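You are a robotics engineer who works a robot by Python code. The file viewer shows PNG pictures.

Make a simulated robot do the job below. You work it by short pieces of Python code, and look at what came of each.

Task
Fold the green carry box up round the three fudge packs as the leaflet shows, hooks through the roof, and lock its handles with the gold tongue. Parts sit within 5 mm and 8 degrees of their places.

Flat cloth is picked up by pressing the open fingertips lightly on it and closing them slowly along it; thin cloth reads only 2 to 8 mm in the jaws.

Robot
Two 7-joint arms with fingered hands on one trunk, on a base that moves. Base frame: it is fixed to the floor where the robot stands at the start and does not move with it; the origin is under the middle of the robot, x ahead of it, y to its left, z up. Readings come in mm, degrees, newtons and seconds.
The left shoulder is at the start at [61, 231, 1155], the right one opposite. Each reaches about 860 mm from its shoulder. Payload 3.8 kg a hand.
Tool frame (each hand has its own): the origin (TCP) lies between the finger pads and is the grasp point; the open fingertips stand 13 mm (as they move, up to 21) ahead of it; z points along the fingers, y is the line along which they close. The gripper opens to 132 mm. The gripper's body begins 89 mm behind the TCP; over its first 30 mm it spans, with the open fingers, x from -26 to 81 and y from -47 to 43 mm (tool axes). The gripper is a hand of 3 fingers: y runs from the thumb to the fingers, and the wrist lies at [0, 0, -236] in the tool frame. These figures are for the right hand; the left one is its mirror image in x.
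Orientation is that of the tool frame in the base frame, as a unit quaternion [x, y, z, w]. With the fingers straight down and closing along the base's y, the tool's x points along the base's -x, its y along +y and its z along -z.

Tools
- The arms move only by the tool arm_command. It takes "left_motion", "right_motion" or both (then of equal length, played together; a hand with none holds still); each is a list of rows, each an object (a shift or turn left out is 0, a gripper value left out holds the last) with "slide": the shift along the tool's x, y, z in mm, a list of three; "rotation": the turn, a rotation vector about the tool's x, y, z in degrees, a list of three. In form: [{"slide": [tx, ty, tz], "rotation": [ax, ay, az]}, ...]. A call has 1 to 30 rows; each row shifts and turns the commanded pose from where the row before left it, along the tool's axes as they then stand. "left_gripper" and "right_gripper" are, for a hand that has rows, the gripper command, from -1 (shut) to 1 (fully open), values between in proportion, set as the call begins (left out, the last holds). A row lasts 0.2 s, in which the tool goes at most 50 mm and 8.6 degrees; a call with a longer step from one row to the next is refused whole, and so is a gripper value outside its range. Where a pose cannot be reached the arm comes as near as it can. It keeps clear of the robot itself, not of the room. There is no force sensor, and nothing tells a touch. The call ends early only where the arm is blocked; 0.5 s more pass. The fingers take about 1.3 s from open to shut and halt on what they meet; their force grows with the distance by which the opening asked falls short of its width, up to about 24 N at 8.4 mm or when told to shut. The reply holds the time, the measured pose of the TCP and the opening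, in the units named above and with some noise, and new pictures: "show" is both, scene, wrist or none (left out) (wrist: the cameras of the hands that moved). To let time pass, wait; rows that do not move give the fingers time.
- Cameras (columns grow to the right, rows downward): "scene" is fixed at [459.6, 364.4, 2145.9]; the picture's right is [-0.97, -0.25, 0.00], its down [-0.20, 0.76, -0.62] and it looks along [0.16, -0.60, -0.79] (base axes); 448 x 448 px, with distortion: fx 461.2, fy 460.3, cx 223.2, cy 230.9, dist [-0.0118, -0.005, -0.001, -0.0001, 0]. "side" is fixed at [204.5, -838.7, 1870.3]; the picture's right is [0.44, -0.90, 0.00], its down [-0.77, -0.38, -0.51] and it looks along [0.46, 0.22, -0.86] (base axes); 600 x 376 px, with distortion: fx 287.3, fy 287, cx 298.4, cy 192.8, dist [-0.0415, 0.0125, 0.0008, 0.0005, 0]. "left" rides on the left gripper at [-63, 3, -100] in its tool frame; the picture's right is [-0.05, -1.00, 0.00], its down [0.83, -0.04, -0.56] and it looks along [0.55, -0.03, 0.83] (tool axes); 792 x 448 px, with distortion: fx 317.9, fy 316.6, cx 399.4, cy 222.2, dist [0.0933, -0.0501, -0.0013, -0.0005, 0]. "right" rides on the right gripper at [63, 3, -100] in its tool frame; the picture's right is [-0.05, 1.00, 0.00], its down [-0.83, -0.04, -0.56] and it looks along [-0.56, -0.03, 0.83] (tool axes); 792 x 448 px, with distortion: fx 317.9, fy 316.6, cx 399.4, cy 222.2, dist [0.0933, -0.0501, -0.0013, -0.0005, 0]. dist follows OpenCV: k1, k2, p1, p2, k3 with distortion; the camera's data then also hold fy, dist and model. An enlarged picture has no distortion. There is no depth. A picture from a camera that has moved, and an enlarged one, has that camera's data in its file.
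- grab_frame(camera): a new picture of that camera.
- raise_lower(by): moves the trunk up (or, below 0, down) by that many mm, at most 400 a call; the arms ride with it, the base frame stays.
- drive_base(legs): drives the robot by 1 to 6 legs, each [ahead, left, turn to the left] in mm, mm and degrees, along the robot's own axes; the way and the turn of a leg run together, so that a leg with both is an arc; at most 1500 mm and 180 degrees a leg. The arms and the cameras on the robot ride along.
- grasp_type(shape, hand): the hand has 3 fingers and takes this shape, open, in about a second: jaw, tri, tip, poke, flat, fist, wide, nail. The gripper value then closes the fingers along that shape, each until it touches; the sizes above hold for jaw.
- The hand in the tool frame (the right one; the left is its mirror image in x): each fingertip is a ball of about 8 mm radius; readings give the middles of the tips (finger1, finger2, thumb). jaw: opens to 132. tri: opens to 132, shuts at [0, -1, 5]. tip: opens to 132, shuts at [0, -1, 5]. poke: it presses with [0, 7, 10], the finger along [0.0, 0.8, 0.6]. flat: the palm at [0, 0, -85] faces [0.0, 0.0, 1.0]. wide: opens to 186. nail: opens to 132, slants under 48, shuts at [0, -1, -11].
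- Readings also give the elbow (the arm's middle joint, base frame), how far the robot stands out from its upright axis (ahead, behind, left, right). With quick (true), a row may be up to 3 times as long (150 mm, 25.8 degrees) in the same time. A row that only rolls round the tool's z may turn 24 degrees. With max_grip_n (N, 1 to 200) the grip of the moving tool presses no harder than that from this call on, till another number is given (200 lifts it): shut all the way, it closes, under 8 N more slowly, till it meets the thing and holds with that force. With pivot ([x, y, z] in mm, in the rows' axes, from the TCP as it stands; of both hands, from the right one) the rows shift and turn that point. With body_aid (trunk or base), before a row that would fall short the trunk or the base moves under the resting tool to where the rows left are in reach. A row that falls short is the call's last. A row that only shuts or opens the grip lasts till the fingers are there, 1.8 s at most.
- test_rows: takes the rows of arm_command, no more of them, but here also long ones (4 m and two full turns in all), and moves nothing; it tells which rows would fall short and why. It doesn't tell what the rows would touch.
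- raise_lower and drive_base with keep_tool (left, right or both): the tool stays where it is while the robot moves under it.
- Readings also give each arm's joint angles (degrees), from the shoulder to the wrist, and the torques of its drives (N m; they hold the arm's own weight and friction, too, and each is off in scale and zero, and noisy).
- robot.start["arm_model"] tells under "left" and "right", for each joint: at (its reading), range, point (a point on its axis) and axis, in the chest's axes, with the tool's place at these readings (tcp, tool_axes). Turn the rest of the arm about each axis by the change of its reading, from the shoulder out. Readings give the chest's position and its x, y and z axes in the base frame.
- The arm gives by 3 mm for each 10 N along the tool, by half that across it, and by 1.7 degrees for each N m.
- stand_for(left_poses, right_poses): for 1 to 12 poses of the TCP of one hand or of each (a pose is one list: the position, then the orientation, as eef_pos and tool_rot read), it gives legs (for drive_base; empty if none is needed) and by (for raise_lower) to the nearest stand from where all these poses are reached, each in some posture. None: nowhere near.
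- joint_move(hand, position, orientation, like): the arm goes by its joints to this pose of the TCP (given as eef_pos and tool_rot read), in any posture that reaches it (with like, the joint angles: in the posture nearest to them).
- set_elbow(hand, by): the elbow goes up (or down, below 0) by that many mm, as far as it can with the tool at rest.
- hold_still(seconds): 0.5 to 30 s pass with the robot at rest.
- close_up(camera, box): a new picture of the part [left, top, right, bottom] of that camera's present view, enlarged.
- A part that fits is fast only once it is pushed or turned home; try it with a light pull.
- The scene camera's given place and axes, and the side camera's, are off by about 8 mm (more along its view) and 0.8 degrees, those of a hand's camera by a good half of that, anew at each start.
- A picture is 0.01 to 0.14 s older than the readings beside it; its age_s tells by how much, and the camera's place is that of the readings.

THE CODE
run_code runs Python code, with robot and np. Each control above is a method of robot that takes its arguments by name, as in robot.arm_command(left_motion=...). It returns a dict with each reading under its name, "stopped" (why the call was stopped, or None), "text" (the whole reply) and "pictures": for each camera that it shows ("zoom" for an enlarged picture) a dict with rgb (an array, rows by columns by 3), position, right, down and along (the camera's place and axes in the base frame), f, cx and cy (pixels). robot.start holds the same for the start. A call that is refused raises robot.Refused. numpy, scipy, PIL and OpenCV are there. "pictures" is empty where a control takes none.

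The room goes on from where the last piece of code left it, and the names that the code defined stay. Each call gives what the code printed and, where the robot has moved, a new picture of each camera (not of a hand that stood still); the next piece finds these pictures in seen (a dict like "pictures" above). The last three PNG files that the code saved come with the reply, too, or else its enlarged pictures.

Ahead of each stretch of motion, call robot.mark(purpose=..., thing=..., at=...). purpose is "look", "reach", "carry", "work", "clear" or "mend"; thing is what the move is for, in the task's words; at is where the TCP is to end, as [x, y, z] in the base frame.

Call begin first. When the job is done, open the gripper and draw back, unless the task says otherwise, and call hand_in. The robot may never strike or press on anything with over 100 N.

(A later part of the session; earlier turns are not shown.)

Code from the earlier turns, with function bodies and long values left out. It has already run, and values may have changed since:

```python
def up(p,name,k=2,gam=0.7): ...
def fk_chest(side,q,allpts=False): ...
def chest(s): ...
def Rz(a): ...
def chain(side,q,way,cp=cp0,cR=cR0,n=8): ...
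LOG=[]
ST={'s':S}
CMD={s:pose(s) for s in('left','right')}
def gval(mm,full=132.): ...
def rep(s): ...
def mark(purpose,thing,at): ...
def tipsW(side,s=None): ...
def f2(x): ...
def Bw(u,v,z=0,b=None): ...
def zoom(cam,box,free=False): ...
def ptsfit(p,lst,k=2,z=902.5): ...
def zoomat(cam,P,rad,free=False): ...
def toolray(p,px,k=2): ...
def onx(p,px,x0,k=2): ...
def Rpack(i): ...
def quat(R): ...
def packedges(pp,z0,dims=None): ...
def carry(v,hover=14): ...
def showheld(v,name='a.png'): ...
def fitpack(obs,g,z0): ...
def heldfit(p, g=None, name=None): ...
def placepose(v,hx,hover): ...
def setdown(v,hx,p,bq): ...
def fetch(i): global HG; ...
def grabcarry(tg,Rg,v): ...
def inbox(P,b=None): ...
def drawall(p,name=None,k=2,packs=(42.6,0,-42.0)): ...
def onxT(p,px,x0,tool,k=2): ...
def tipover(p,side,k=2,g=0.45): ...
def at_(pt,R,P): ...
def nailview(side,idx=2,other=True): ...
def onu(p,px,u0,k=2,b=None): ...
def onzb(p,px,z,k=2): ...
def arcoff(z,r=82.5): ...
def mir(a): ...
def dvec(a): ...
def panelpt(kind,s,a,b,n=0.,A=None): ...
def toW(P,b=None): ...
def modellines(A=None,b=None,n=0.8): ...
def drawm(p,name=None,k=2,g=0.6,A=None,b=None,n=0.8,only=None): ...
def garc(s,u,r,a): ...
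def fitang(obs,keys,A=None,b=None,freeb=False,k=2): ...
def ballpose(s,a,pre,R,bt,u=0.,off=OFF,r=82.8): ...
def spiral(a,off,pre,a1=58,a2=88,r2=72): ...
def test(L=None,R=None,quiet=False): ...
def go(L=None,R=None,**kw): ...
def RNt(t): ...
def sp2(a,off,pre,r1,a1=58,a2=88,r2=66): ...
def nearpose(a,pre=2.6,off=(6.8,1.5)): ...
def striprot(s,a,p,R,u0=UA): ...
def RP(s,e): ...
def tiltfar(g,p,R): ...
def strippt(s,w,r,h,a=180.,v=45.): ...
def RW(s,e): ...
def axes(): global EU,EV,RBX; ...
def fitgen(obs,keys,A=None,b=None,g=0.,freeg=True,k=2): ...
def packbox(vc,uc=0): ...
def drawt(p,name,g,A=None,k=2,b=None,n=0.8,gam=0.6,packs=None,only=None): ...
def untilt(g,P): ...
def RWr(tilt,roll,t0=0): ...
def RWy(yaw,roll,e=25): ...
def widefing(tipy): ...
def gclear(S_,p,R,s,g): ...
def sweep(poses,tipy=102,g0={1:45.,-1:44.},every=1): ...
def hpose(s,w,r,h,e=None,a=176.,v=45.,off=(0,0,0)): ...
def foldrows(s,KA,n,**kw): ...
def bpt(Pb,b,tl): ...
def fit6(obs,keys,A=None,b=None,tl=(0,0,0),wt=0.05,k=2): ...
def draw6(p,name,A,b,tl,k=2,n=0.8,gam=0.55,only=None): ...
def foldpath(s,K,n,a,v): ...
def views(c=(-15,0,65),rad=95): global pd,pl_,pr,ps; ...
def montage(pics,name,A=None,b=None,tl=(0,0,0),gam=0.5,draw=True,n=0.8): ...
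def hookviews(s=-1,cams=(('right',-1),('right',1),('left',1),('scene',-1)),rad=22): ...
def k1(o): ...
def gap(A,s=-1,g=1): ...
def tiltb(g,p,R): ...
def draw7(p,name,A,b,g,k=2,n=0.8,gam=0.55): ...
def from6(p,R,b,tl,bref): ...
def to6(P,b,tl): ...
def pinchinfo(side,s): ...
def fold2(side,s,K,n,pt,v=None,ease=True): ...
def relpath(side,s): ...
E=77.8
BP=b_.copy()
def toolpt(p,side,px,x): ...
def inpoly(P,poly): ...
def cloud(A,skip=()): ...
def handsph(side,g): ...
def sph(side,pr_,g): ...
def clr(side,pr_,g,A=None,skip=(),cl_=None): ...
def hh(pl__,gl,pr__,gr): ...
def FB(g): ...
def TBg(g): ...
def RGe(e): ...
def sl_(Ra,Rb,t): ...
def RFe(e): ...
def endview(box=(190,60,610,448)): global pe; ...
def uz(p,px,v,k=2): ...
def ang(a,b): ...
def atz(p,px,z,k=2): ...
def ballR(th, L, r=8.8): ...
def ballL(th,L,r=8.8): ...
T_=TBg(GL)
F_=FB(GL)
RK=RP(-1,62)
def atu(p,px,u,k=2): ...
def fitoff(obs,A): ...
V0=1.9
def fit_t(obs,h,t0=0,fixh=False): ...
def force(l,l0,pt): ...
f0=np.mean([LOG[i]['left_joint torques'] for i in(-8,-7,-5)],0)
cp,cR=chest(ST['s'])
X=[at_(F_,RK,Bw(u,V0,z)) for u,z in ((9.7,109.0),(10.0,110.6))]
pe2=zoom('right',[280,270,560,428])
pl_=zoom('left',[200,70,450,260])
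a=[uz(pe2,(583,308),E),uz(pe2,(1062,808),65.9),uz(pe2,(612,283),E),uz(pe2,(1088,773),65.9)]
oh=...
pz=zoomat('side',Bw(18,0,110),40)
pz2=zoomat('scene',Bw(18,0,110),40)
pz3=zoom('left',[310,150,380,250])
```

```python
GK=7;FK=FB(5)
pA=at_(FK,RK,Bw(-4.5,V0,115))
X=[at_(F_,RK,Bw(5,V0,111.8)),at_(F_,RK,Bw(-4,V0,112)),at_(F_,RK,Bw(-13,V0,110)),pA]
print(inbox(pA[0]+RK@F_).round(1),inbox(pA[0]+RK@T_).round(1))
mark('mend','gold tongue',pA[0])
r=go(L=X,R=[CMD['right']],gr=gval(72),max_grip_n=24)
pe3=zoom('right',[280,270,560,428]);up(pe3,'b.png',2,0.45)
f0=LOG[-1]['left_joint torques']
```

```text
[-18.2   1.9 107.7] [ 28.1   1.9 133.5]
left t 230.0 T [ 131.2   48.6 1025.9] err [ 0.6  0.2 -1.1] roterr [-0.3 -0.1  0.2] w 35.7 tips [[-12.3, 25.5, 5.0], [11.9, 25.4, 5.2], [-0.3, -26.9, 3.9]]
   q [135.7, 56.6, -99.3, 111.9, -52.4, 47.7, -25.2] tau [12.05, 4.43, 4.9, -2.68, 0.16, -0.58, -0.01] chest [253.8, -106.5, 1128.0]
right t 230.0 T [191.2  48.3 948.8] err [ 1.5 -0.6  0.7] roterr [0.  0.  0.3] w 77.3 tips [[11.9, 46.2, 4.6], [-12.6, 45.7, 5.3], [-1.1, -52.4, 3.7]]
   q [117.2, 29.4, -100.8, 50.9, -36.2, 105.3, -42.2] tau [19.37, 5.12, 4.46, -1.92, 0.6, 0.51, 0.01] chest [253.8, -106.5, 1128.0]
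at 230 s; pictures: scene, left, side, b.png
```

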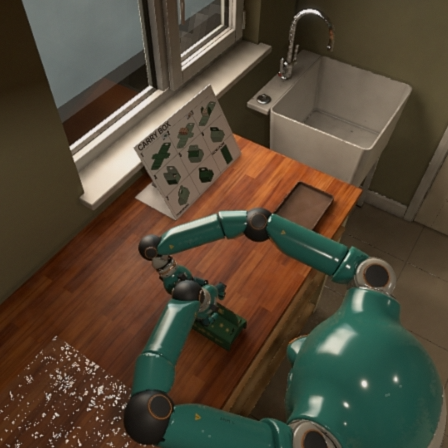

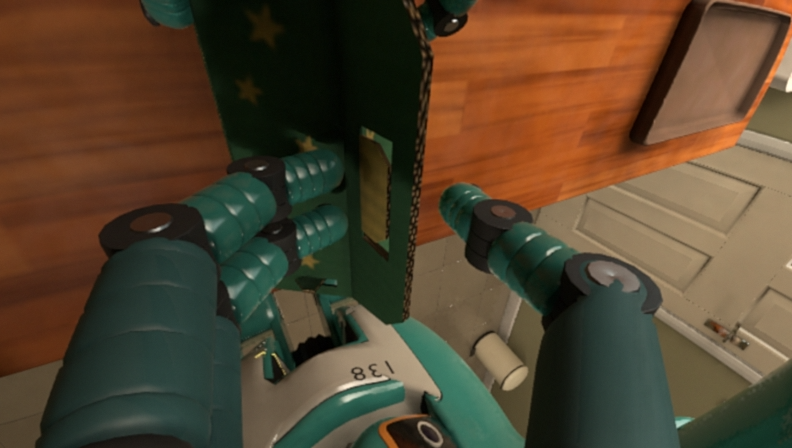

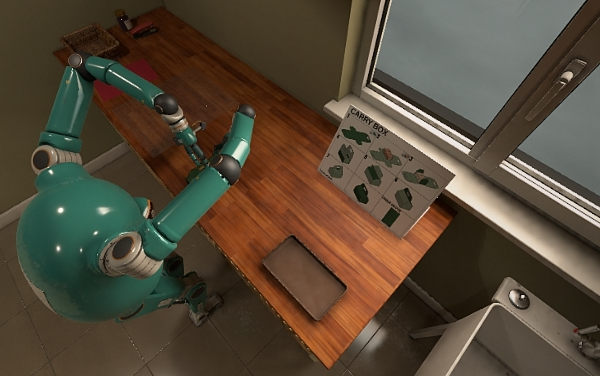

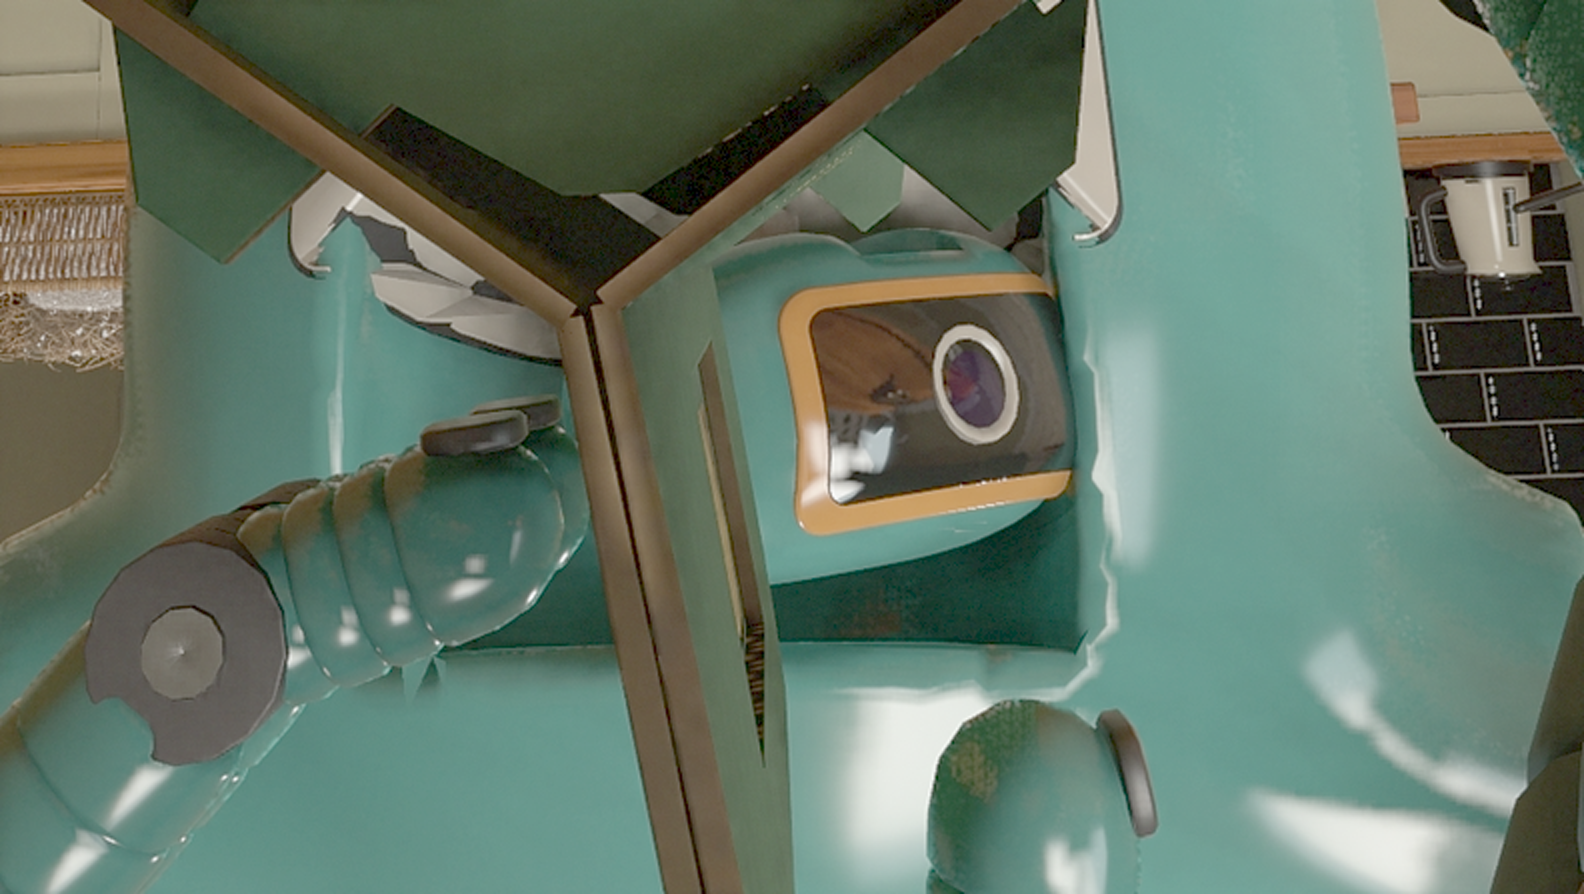

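```python
a=[uz(pe3,(573,318),E),uz(pe3,(676,890),67),uz(pe3,(609,305),E),uz(pe3,(716,890),67)]
print(np.round(a,1),'left',ang(a[0],a[1]),'right',ang(a[2],a[3]))
print('DIP',uz(pe3,(182,651),24),'ball',uz(pe3,(455,545),14.5),'nail',uz(pe3,(527,413),14.5),'thumb',uz(pe3,(1035,808),2.5),inbox(tipsW('left')).round(1))
pl_=zoom('left',[290,110,480,270]);up(pl_,'c.png',2,0.5)
```

```text
[[ -3.2  87.9]
 [  0.5 117.2]
 [ -1.3  87.3]
 [  2.6 117.3]] left 7.1 right 7.4
DIP [-38.97 113.19] ball [-19.44 107.81] nail [-13.33  97.85] thumb [ 27.52 131.75] [[-17.9  14.7 106.7]
 [-17.7  -9.5 106.6]
 [ 27.7   2.8 132.5]]
at 230 s; pictures: c.png
```

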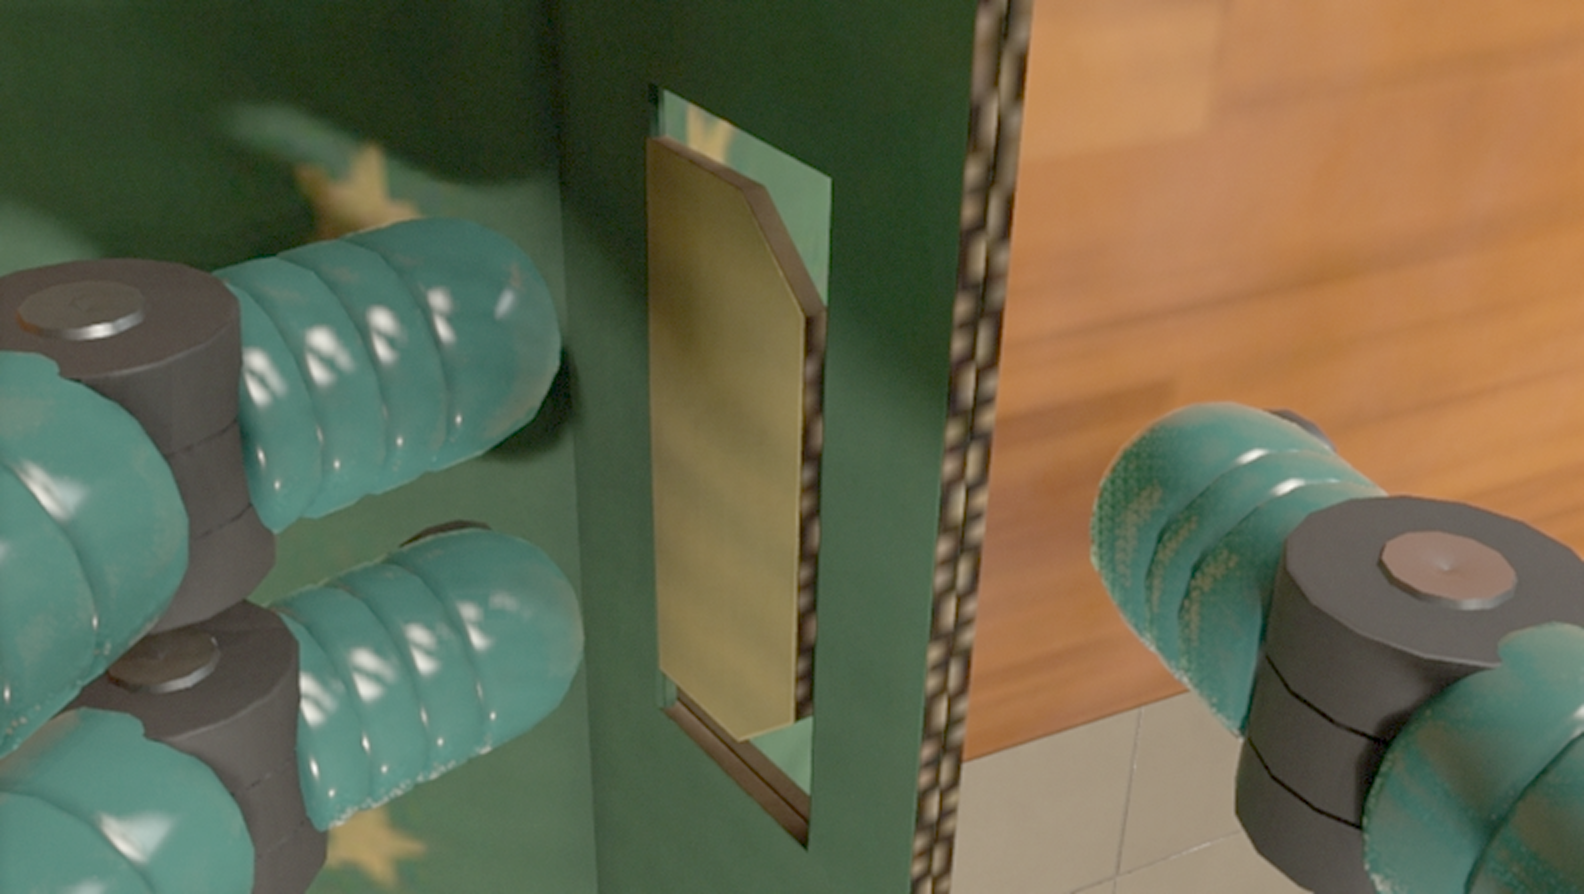

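```python
oh=[(pl_,(650,84),'handle',-1,165.4,26.1,-.8),(pl_,(832,179),'handle',-1,187.5,26.1,-.8),(pl_,(662,711),'handle',-1,165.4,-26.1,-.8),(pl_,(807,849),'handle',-1,187.5,-26.1,-.8),(pl_,(648,139),'tongue',-1,165.4,22.3,-.8),(pl_,(743,193),'tongue',-1,178.5,22.3,-.8),(pl_,(803,317),'tongue',-1,184.5,16.3,-.8),(pl_,(796,722),'tongue',-1,184.5,-16.3,-.8),(pl_,(739,741),'tongue',-1,178.5,-22.3,-.8)]
print(fit_t(oh,97))
V0=1.5
X=[at_(FK,RK,Bw(u,V0,z)) for u,z in ((-4.5,115.2),(-4,115.2),(-1,115),(2,114.2),(5,113))]
mark('work','gold tongue',X[-1][0])
r=go(L=X,gl=gval(GK))
def look(box=(280,280,570,444)):
    global pe2,pl_
    print('tips',inbox(tipsW('left')).round(1).tolist(),'F',force(LOG[-1],f0,FK),'Rtips',inbox(tipsW('right')).round(1).tolist())
    pe2=zoom('right',list(box));up(pe2,'a.png',2,0.45)
    pl_=zoom('left',[290,110,480,270]);up(pl_,'c.png',2,0.5)
look()
```

```text
(array([-0.8,  0.2, -1.1, 97.6,  0.4]), np.float64(4.6))
left t 232.1 T [ 131.    43.5 1026.5] err [0.9 4.6 1.5] roterr [ 0.2 -0.1  0.4] w 7.4 tips [[-11.1, 11.4, 4.5], [12.1, 11.6, 3.3], [0.1, -9.6, 3.1]]
   q [136.1, 55.3, -99.2, 111.2, -52.5, 47.9, -24.1] tau [11.4, -0.7, 5.64, -1.9, 0.63, -2.48, -0.08] chest [253.5, -106.6, 1129.2]
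tips [[-0.8, 13.4, 114.5], [-1.4, -9.8, 115.5], [17.2, 2.3, 125.5]] F [12.8  0.9 -7.3] Rtips [[48.3, 68.2, 34.2], [49.2, 50.1, 49.6], [-48.7, 58.5, 42.8]]
at 232 s; pictures: scene, left, side, a.png, c.png
```

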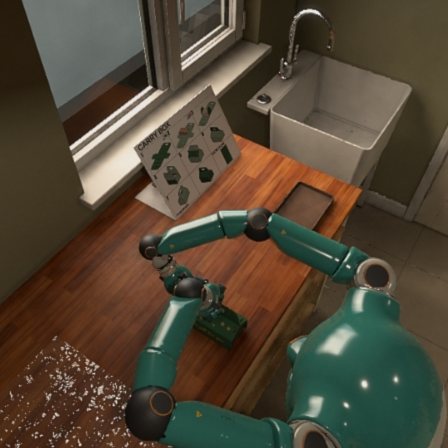

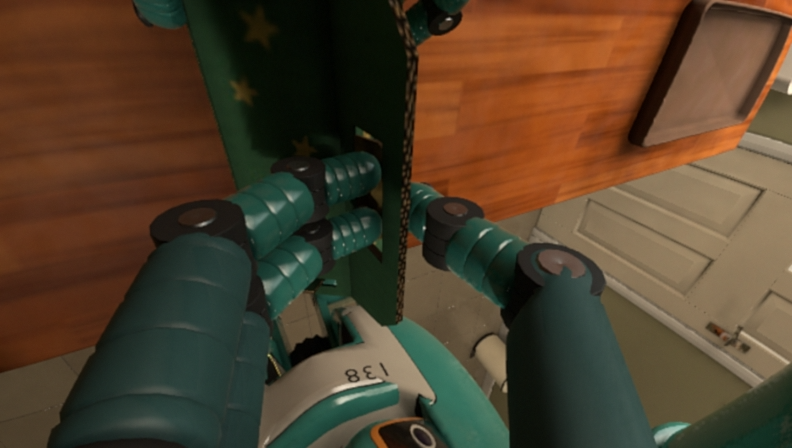

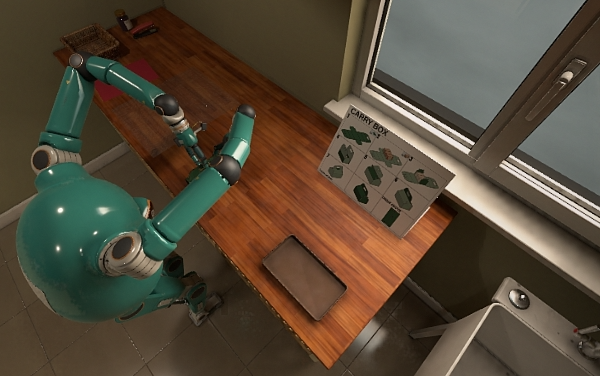

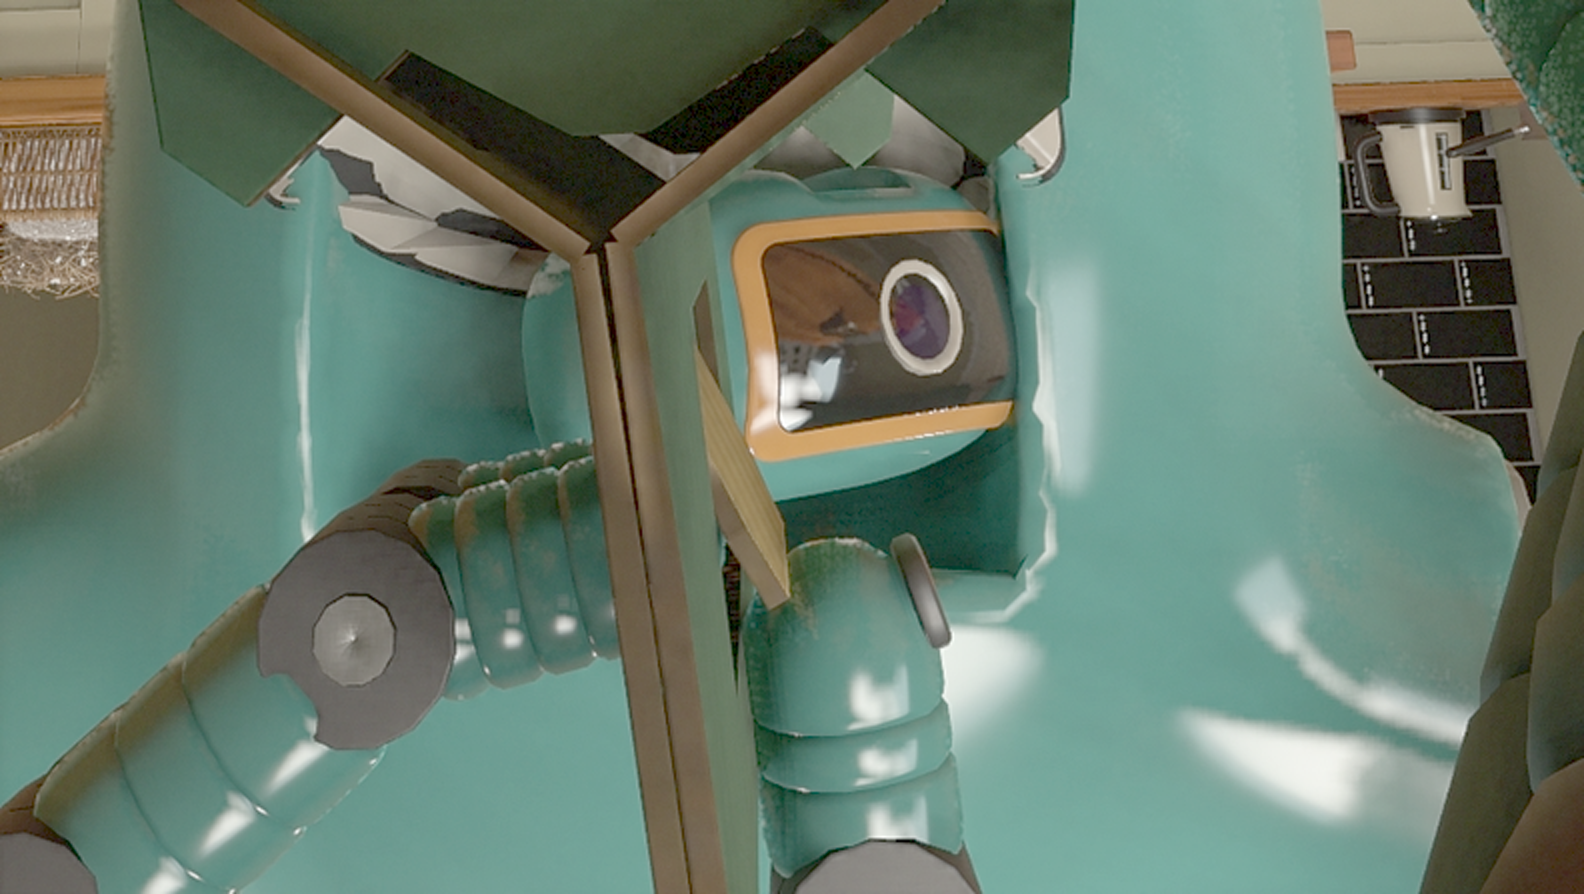

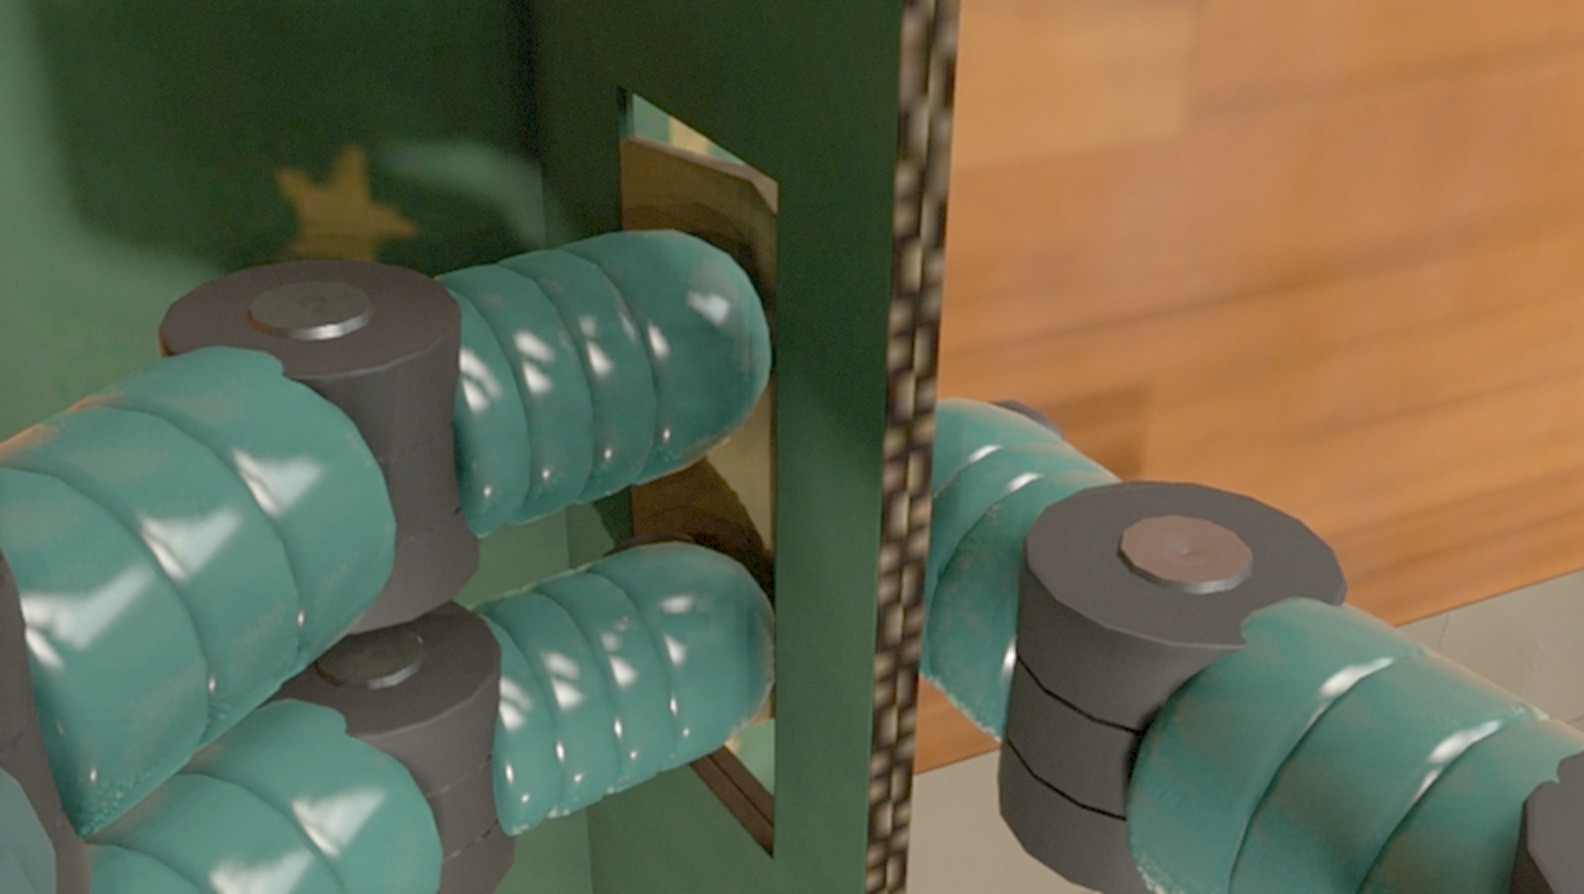

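```python
def state(ridgeL,edgeL,vedge,dip,thumb,tip,tipv=18):
    c=uz(pe2,ridgeL,E);e=uz(pe2,edgeL,vedge);ph=ang(c,e);t=np.radians(ph);ey=np.array([np.sin(t),np.cos(t)]);ex=np.array([np.cos(t),-np.sin(t)])
    print('far crease',c.round(1),'phi',ph)
    out={}
    for nm,px,v in(('DIP',dip,23.5),('thumb',thumb,2),('tip',tip,tipv)):
        if px: q=uz(pe2,px,v);out[nm]=q;print(nm,q.round(1),'rel far hinge',np.round([(q-c)@ex,(q-c)@ey-12.4],1))
    return c,ph,out
c,ph,o_=state((585,256),(672,890),67,(353,639),(845,638),(781,601))
print('hole bottom far',uz(pe2,(695,305),28),'near',uz(pe2,(707,283),-24.5),'tip near',uz(pe2,(780,522),-14.5),'corner',uz(pe2,(730,508),24))
oh=[(pl_,(618,87),'handle',-1,165.4,26.1,-.8),(pl_,(779,183),'handle',-1,187.5,26.1,-.8),(pl_,(773,857),'handle',-1,187.5,-26.1,-.8),(pl_,(620,143),'tongue',-1,165.4,22.3,-.8),(pl_,(753,185),'tongue',-1,178.5,22.3,-.8)]
print(fit_t(oh,90+ph,20,True));rep('right')
pf=zoom('right',[200,50,600,448]);up(pf,'a.png',2,.45)
```

```text
far crease [ 0.2 88.7] phi 5.5
DIP [-22.4 118.9] rel far hinge [-25.5  15.5]
thumb [ 17.1 124.7] rel far hinge [13.3 25.1]
tip [ 11.2 118.2] rel far hinge [ 8.1 18. ]
hole bottom far [ 5.22 94.72] near [ 5.84 96.16] tip near [ 12.22 118.09] corner [  7.35 110.18]
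(array([ 2.6, -0. , -1.1, 95.5, 14.9]), np.float64(3.3))
right t 232.1 T [190.5  47.1 948.6] err [ 0.8 -1.8  0.5] roterr [ 0.5 -0.   0.6] w 78.5 tips [[11.9, 46.2, 4.6], [-11.9, 46.7, 4.9], [0.2, -51.0, 4.5]]
   q [117.2, 29.7, -100.6, 51.1, -36.3, 105.4, -42.9] tau [18.8, 3.38, 5.04, -1.73, 0.89, -0.77, 0.39] chest [253.5, -106.6, 1129.2]
at 232 s; pictures: a.png
```

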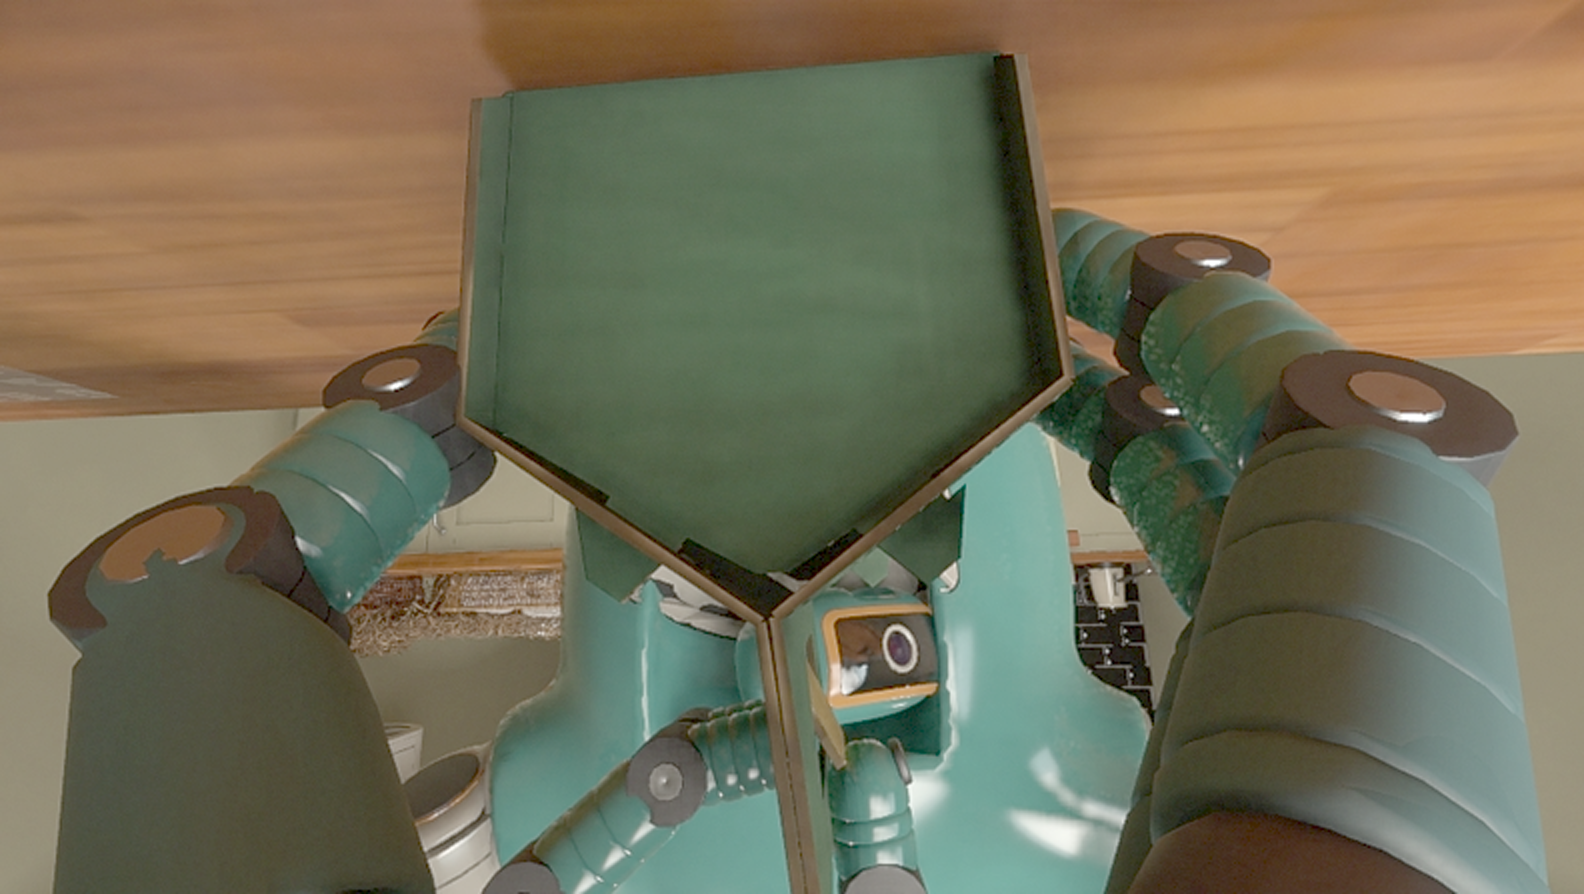

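```python
FK=FB(7)
X=[at_(FK,RK,Bw(u,V0,z)) for u,z in ((-2,114.5),(-6.5,117.5),(-7,119.3))]
mark('mend','gold tongue',X[-1][0])
r=go(L=X,gl=gval(17))
pe3=zoom('right',[280,280,570,444]);up(pe3,'b.png',2,0.45)
f0=LOG[-1]['left_joint torques'];print(inbox(tipsW('left')).round(1).tolist())
pl_=zoom('left',[290,110,480,270]);up(pl_,'c.png',2,0.5)
```

```text
left t 233.0 T [ 128.9   50.8 1031.4] err [-1.4  0.8 -0.4] roterr [-0.3 -0.1  0.3] w 15.5 tips [[-12.3, 16.0, 5.9], [12.1, 15.8, 4.7], [0.1, -16.9, 3.4]]
   q [135.8, 57.2, -98.6, 112.0, -52.1, 48.6, -25.1] tau [12.48, 4.6, 5.35, -2.66, 0.18, -0.61, 0.0] chest [254.4, -106.3, 1128.1]
[[-11.3, 12.3, 115.9], [-11.6, -12.1, 117.1], [16.5, 0.0, 133.7]]
at 233 s; pictures: scene, left, side, b.png, c.png
```

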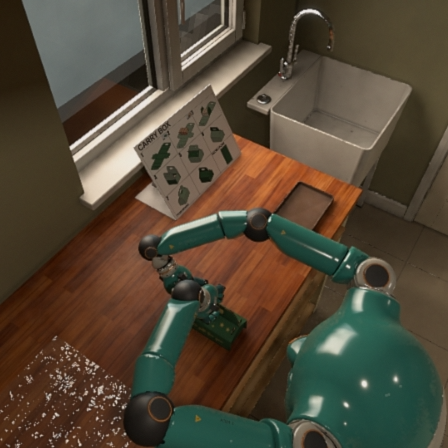

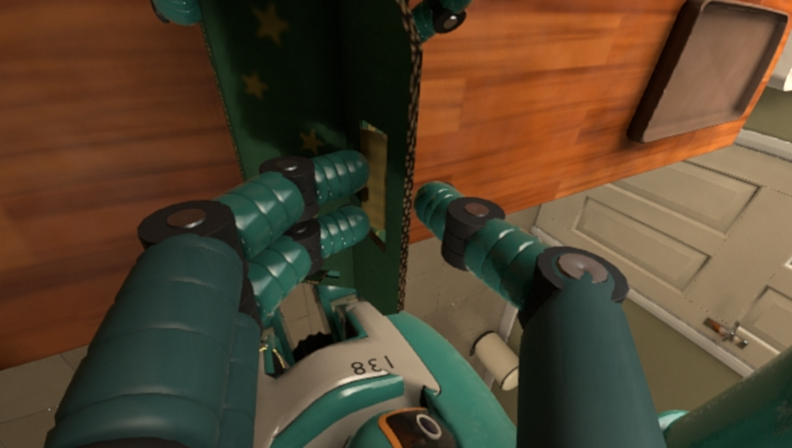

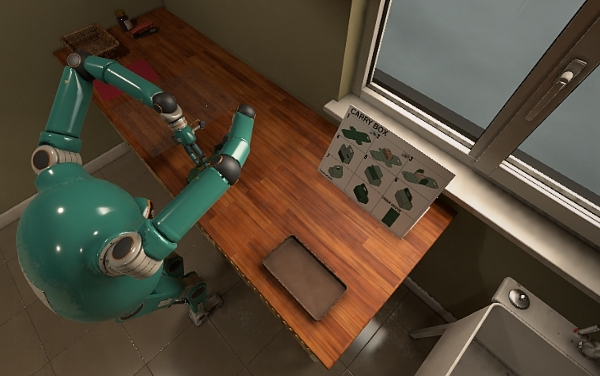

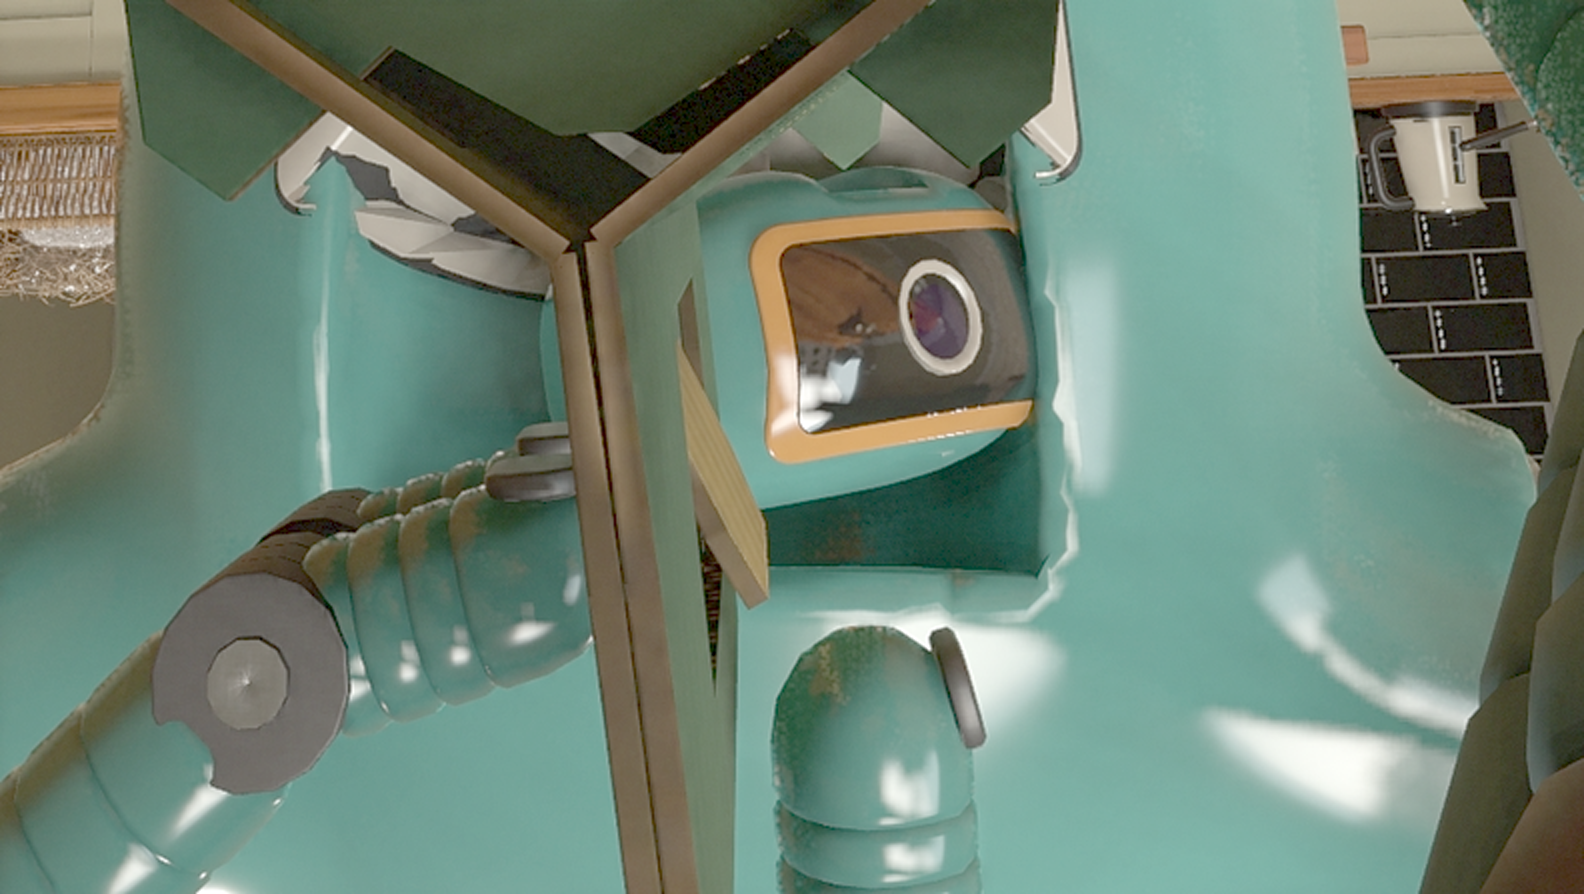

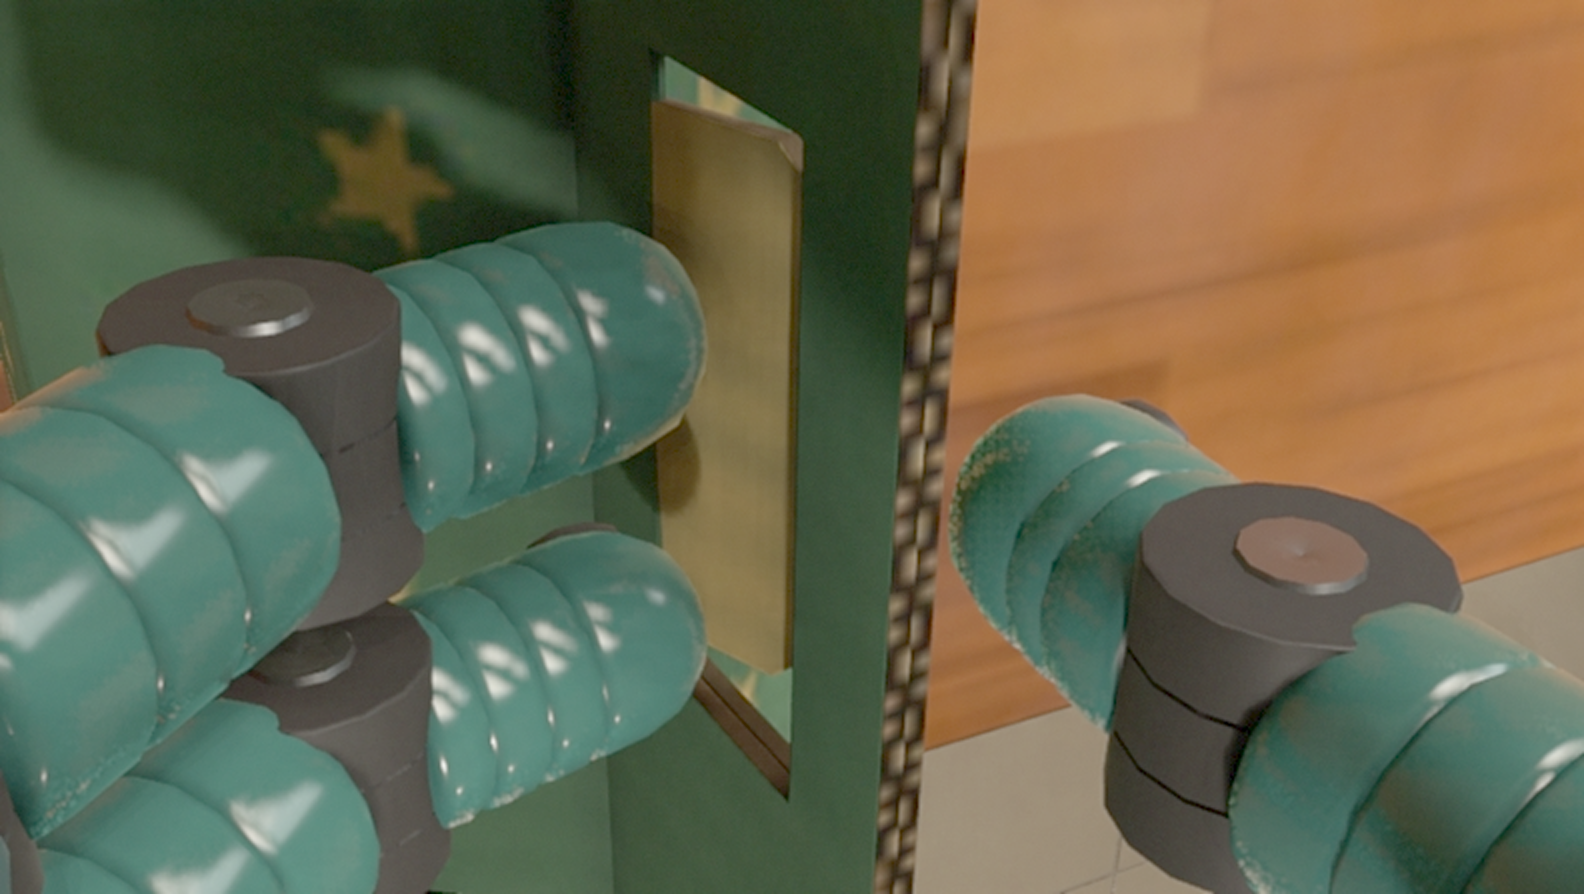

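```python
V0=2.2
X=[at_(FK,RK,Bw(u,V0,z)) for u,z in ((-6,119),(-2,117.6),(3.3,114.9),(6,112.9),(8.3,110.9))]
mark('work','gold tongue',X[-1][0])
r=go(L=X,gl=gval(10))
look()
```

```text
left t 234.5 T [ 130.4   38.3 1025.5] err [-0.2  3.7  2.1] roterr [-0.  -0.2  0.4] w 9.9 tips [[-11.4, 12.1, 4.0], [11.8, 10.9, 4.4], [0.2, -10.7, 3.7]]
   q [135.8, 54.6, -98.8, 111.0, -53.0, 47.6, -23.4] tau [10.98, 0.25, 4.47, -2.06, 0.26, -1.78, -0.02] chest [252.9, -105.9, 1128.6]
tips [[3.6, 13.3, 113.6], [5.0, -9.9, 113.7], [23.6, 1.8, 124.6]] F [ 9.4  1.7 -8.8] Rtips [[48.2, 67.8, 35.0], [49.4, 49.6, 49.9], [-48.9, 58.2, 43.7]]
at 235 s; pictures: scene, left, side, a.png, c.png
```

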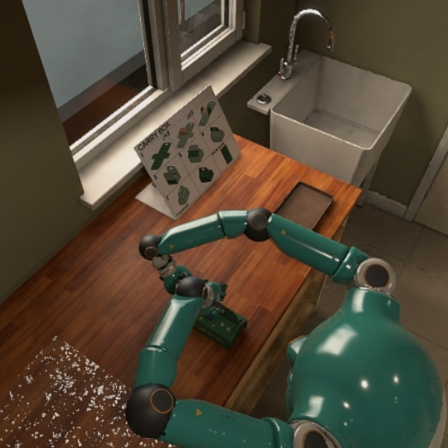

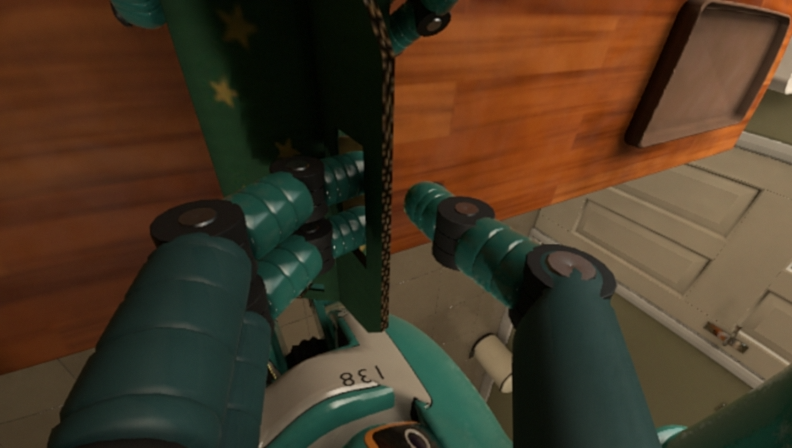

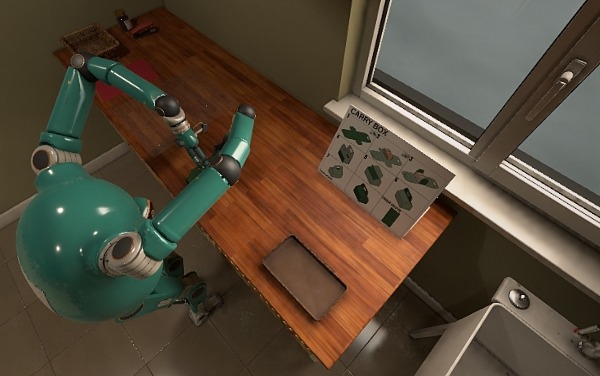

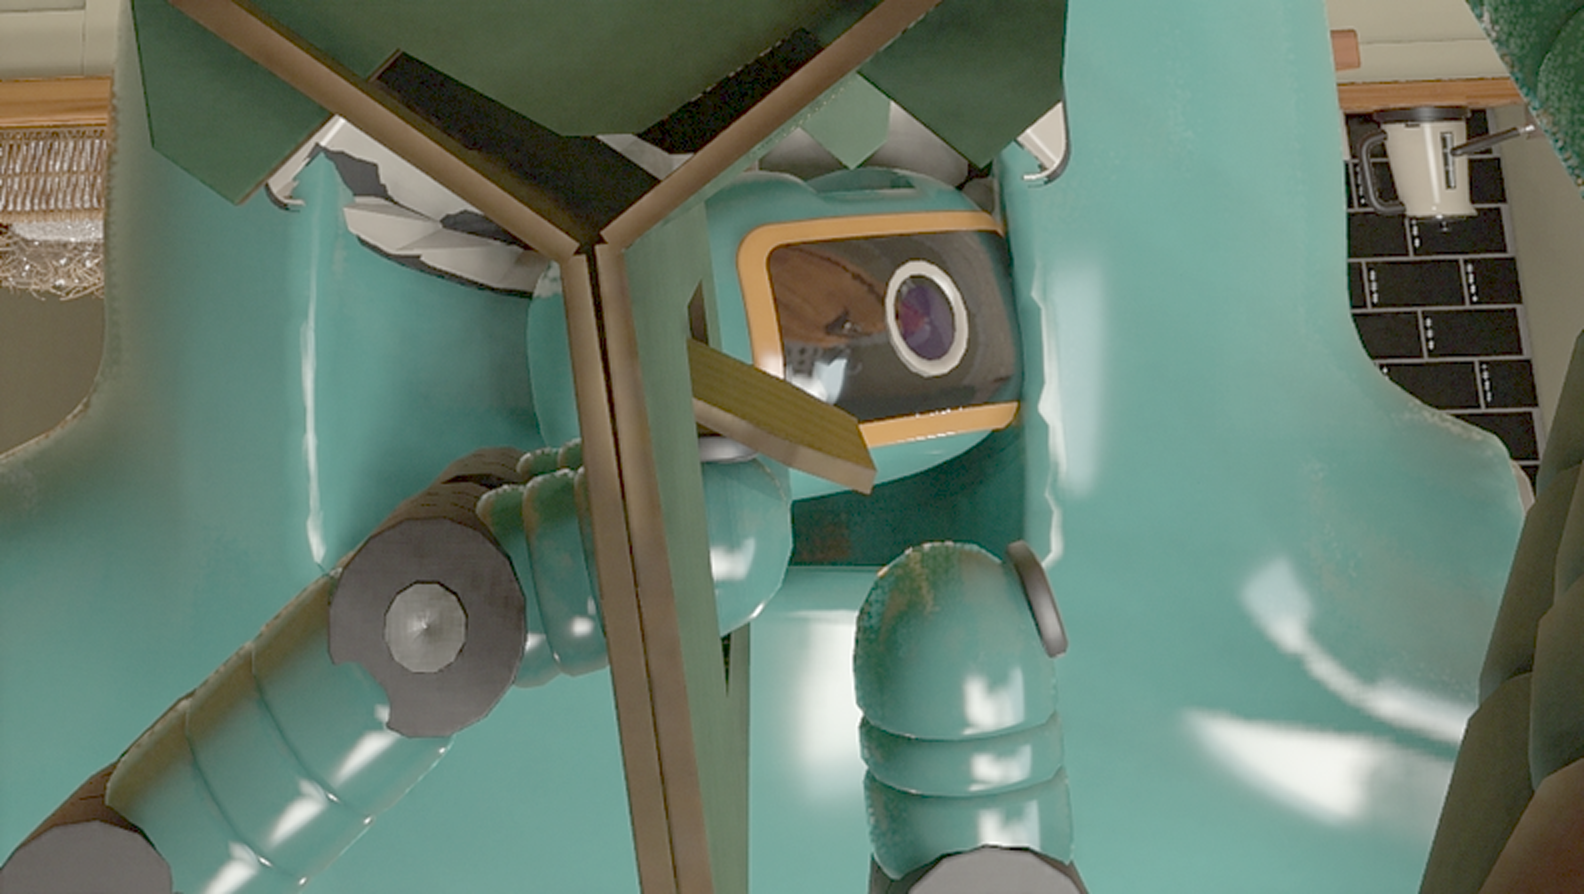

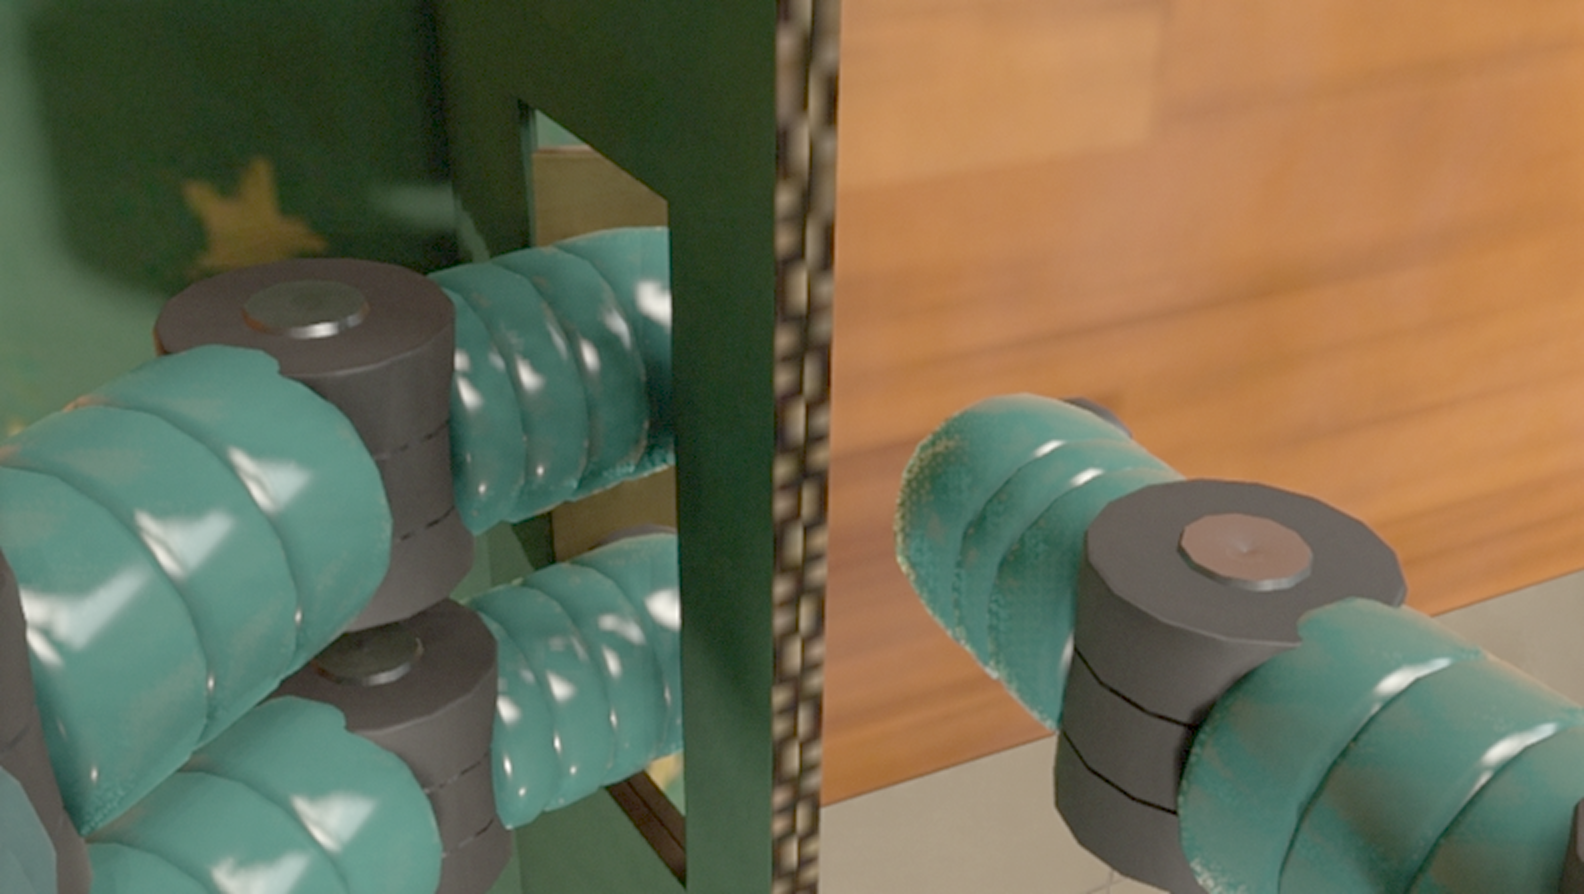

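```python
c,ph,o_=state((575,256),(657,890),67,(426,627),(955,640),(873,482))
print('tongue',uz(pe2,(700,412),24.3),uz(pe2,(805,458),24.3))
l1=zoom('side',[310,100,470,240]);up(l1,'a.png',2,0.8)
l2=zoom('scene',[125,85,255,215]);up(l2,'b.png',2,0.8)
```

```text
far crease [-0.5 89. ] phi 5.0
DIP [-17.  118.4] rel far hinge [-19.   15.4]
thumb [ 26.2 125.3] rel far hinge [23.5 26.1]
tip [ 18.7 109.7] rel far hinge [17.3 10. ]
tongue [  4.89 103.27] [ 13.02 106.87]
at 235 s; pictures: a.png, b.png
```

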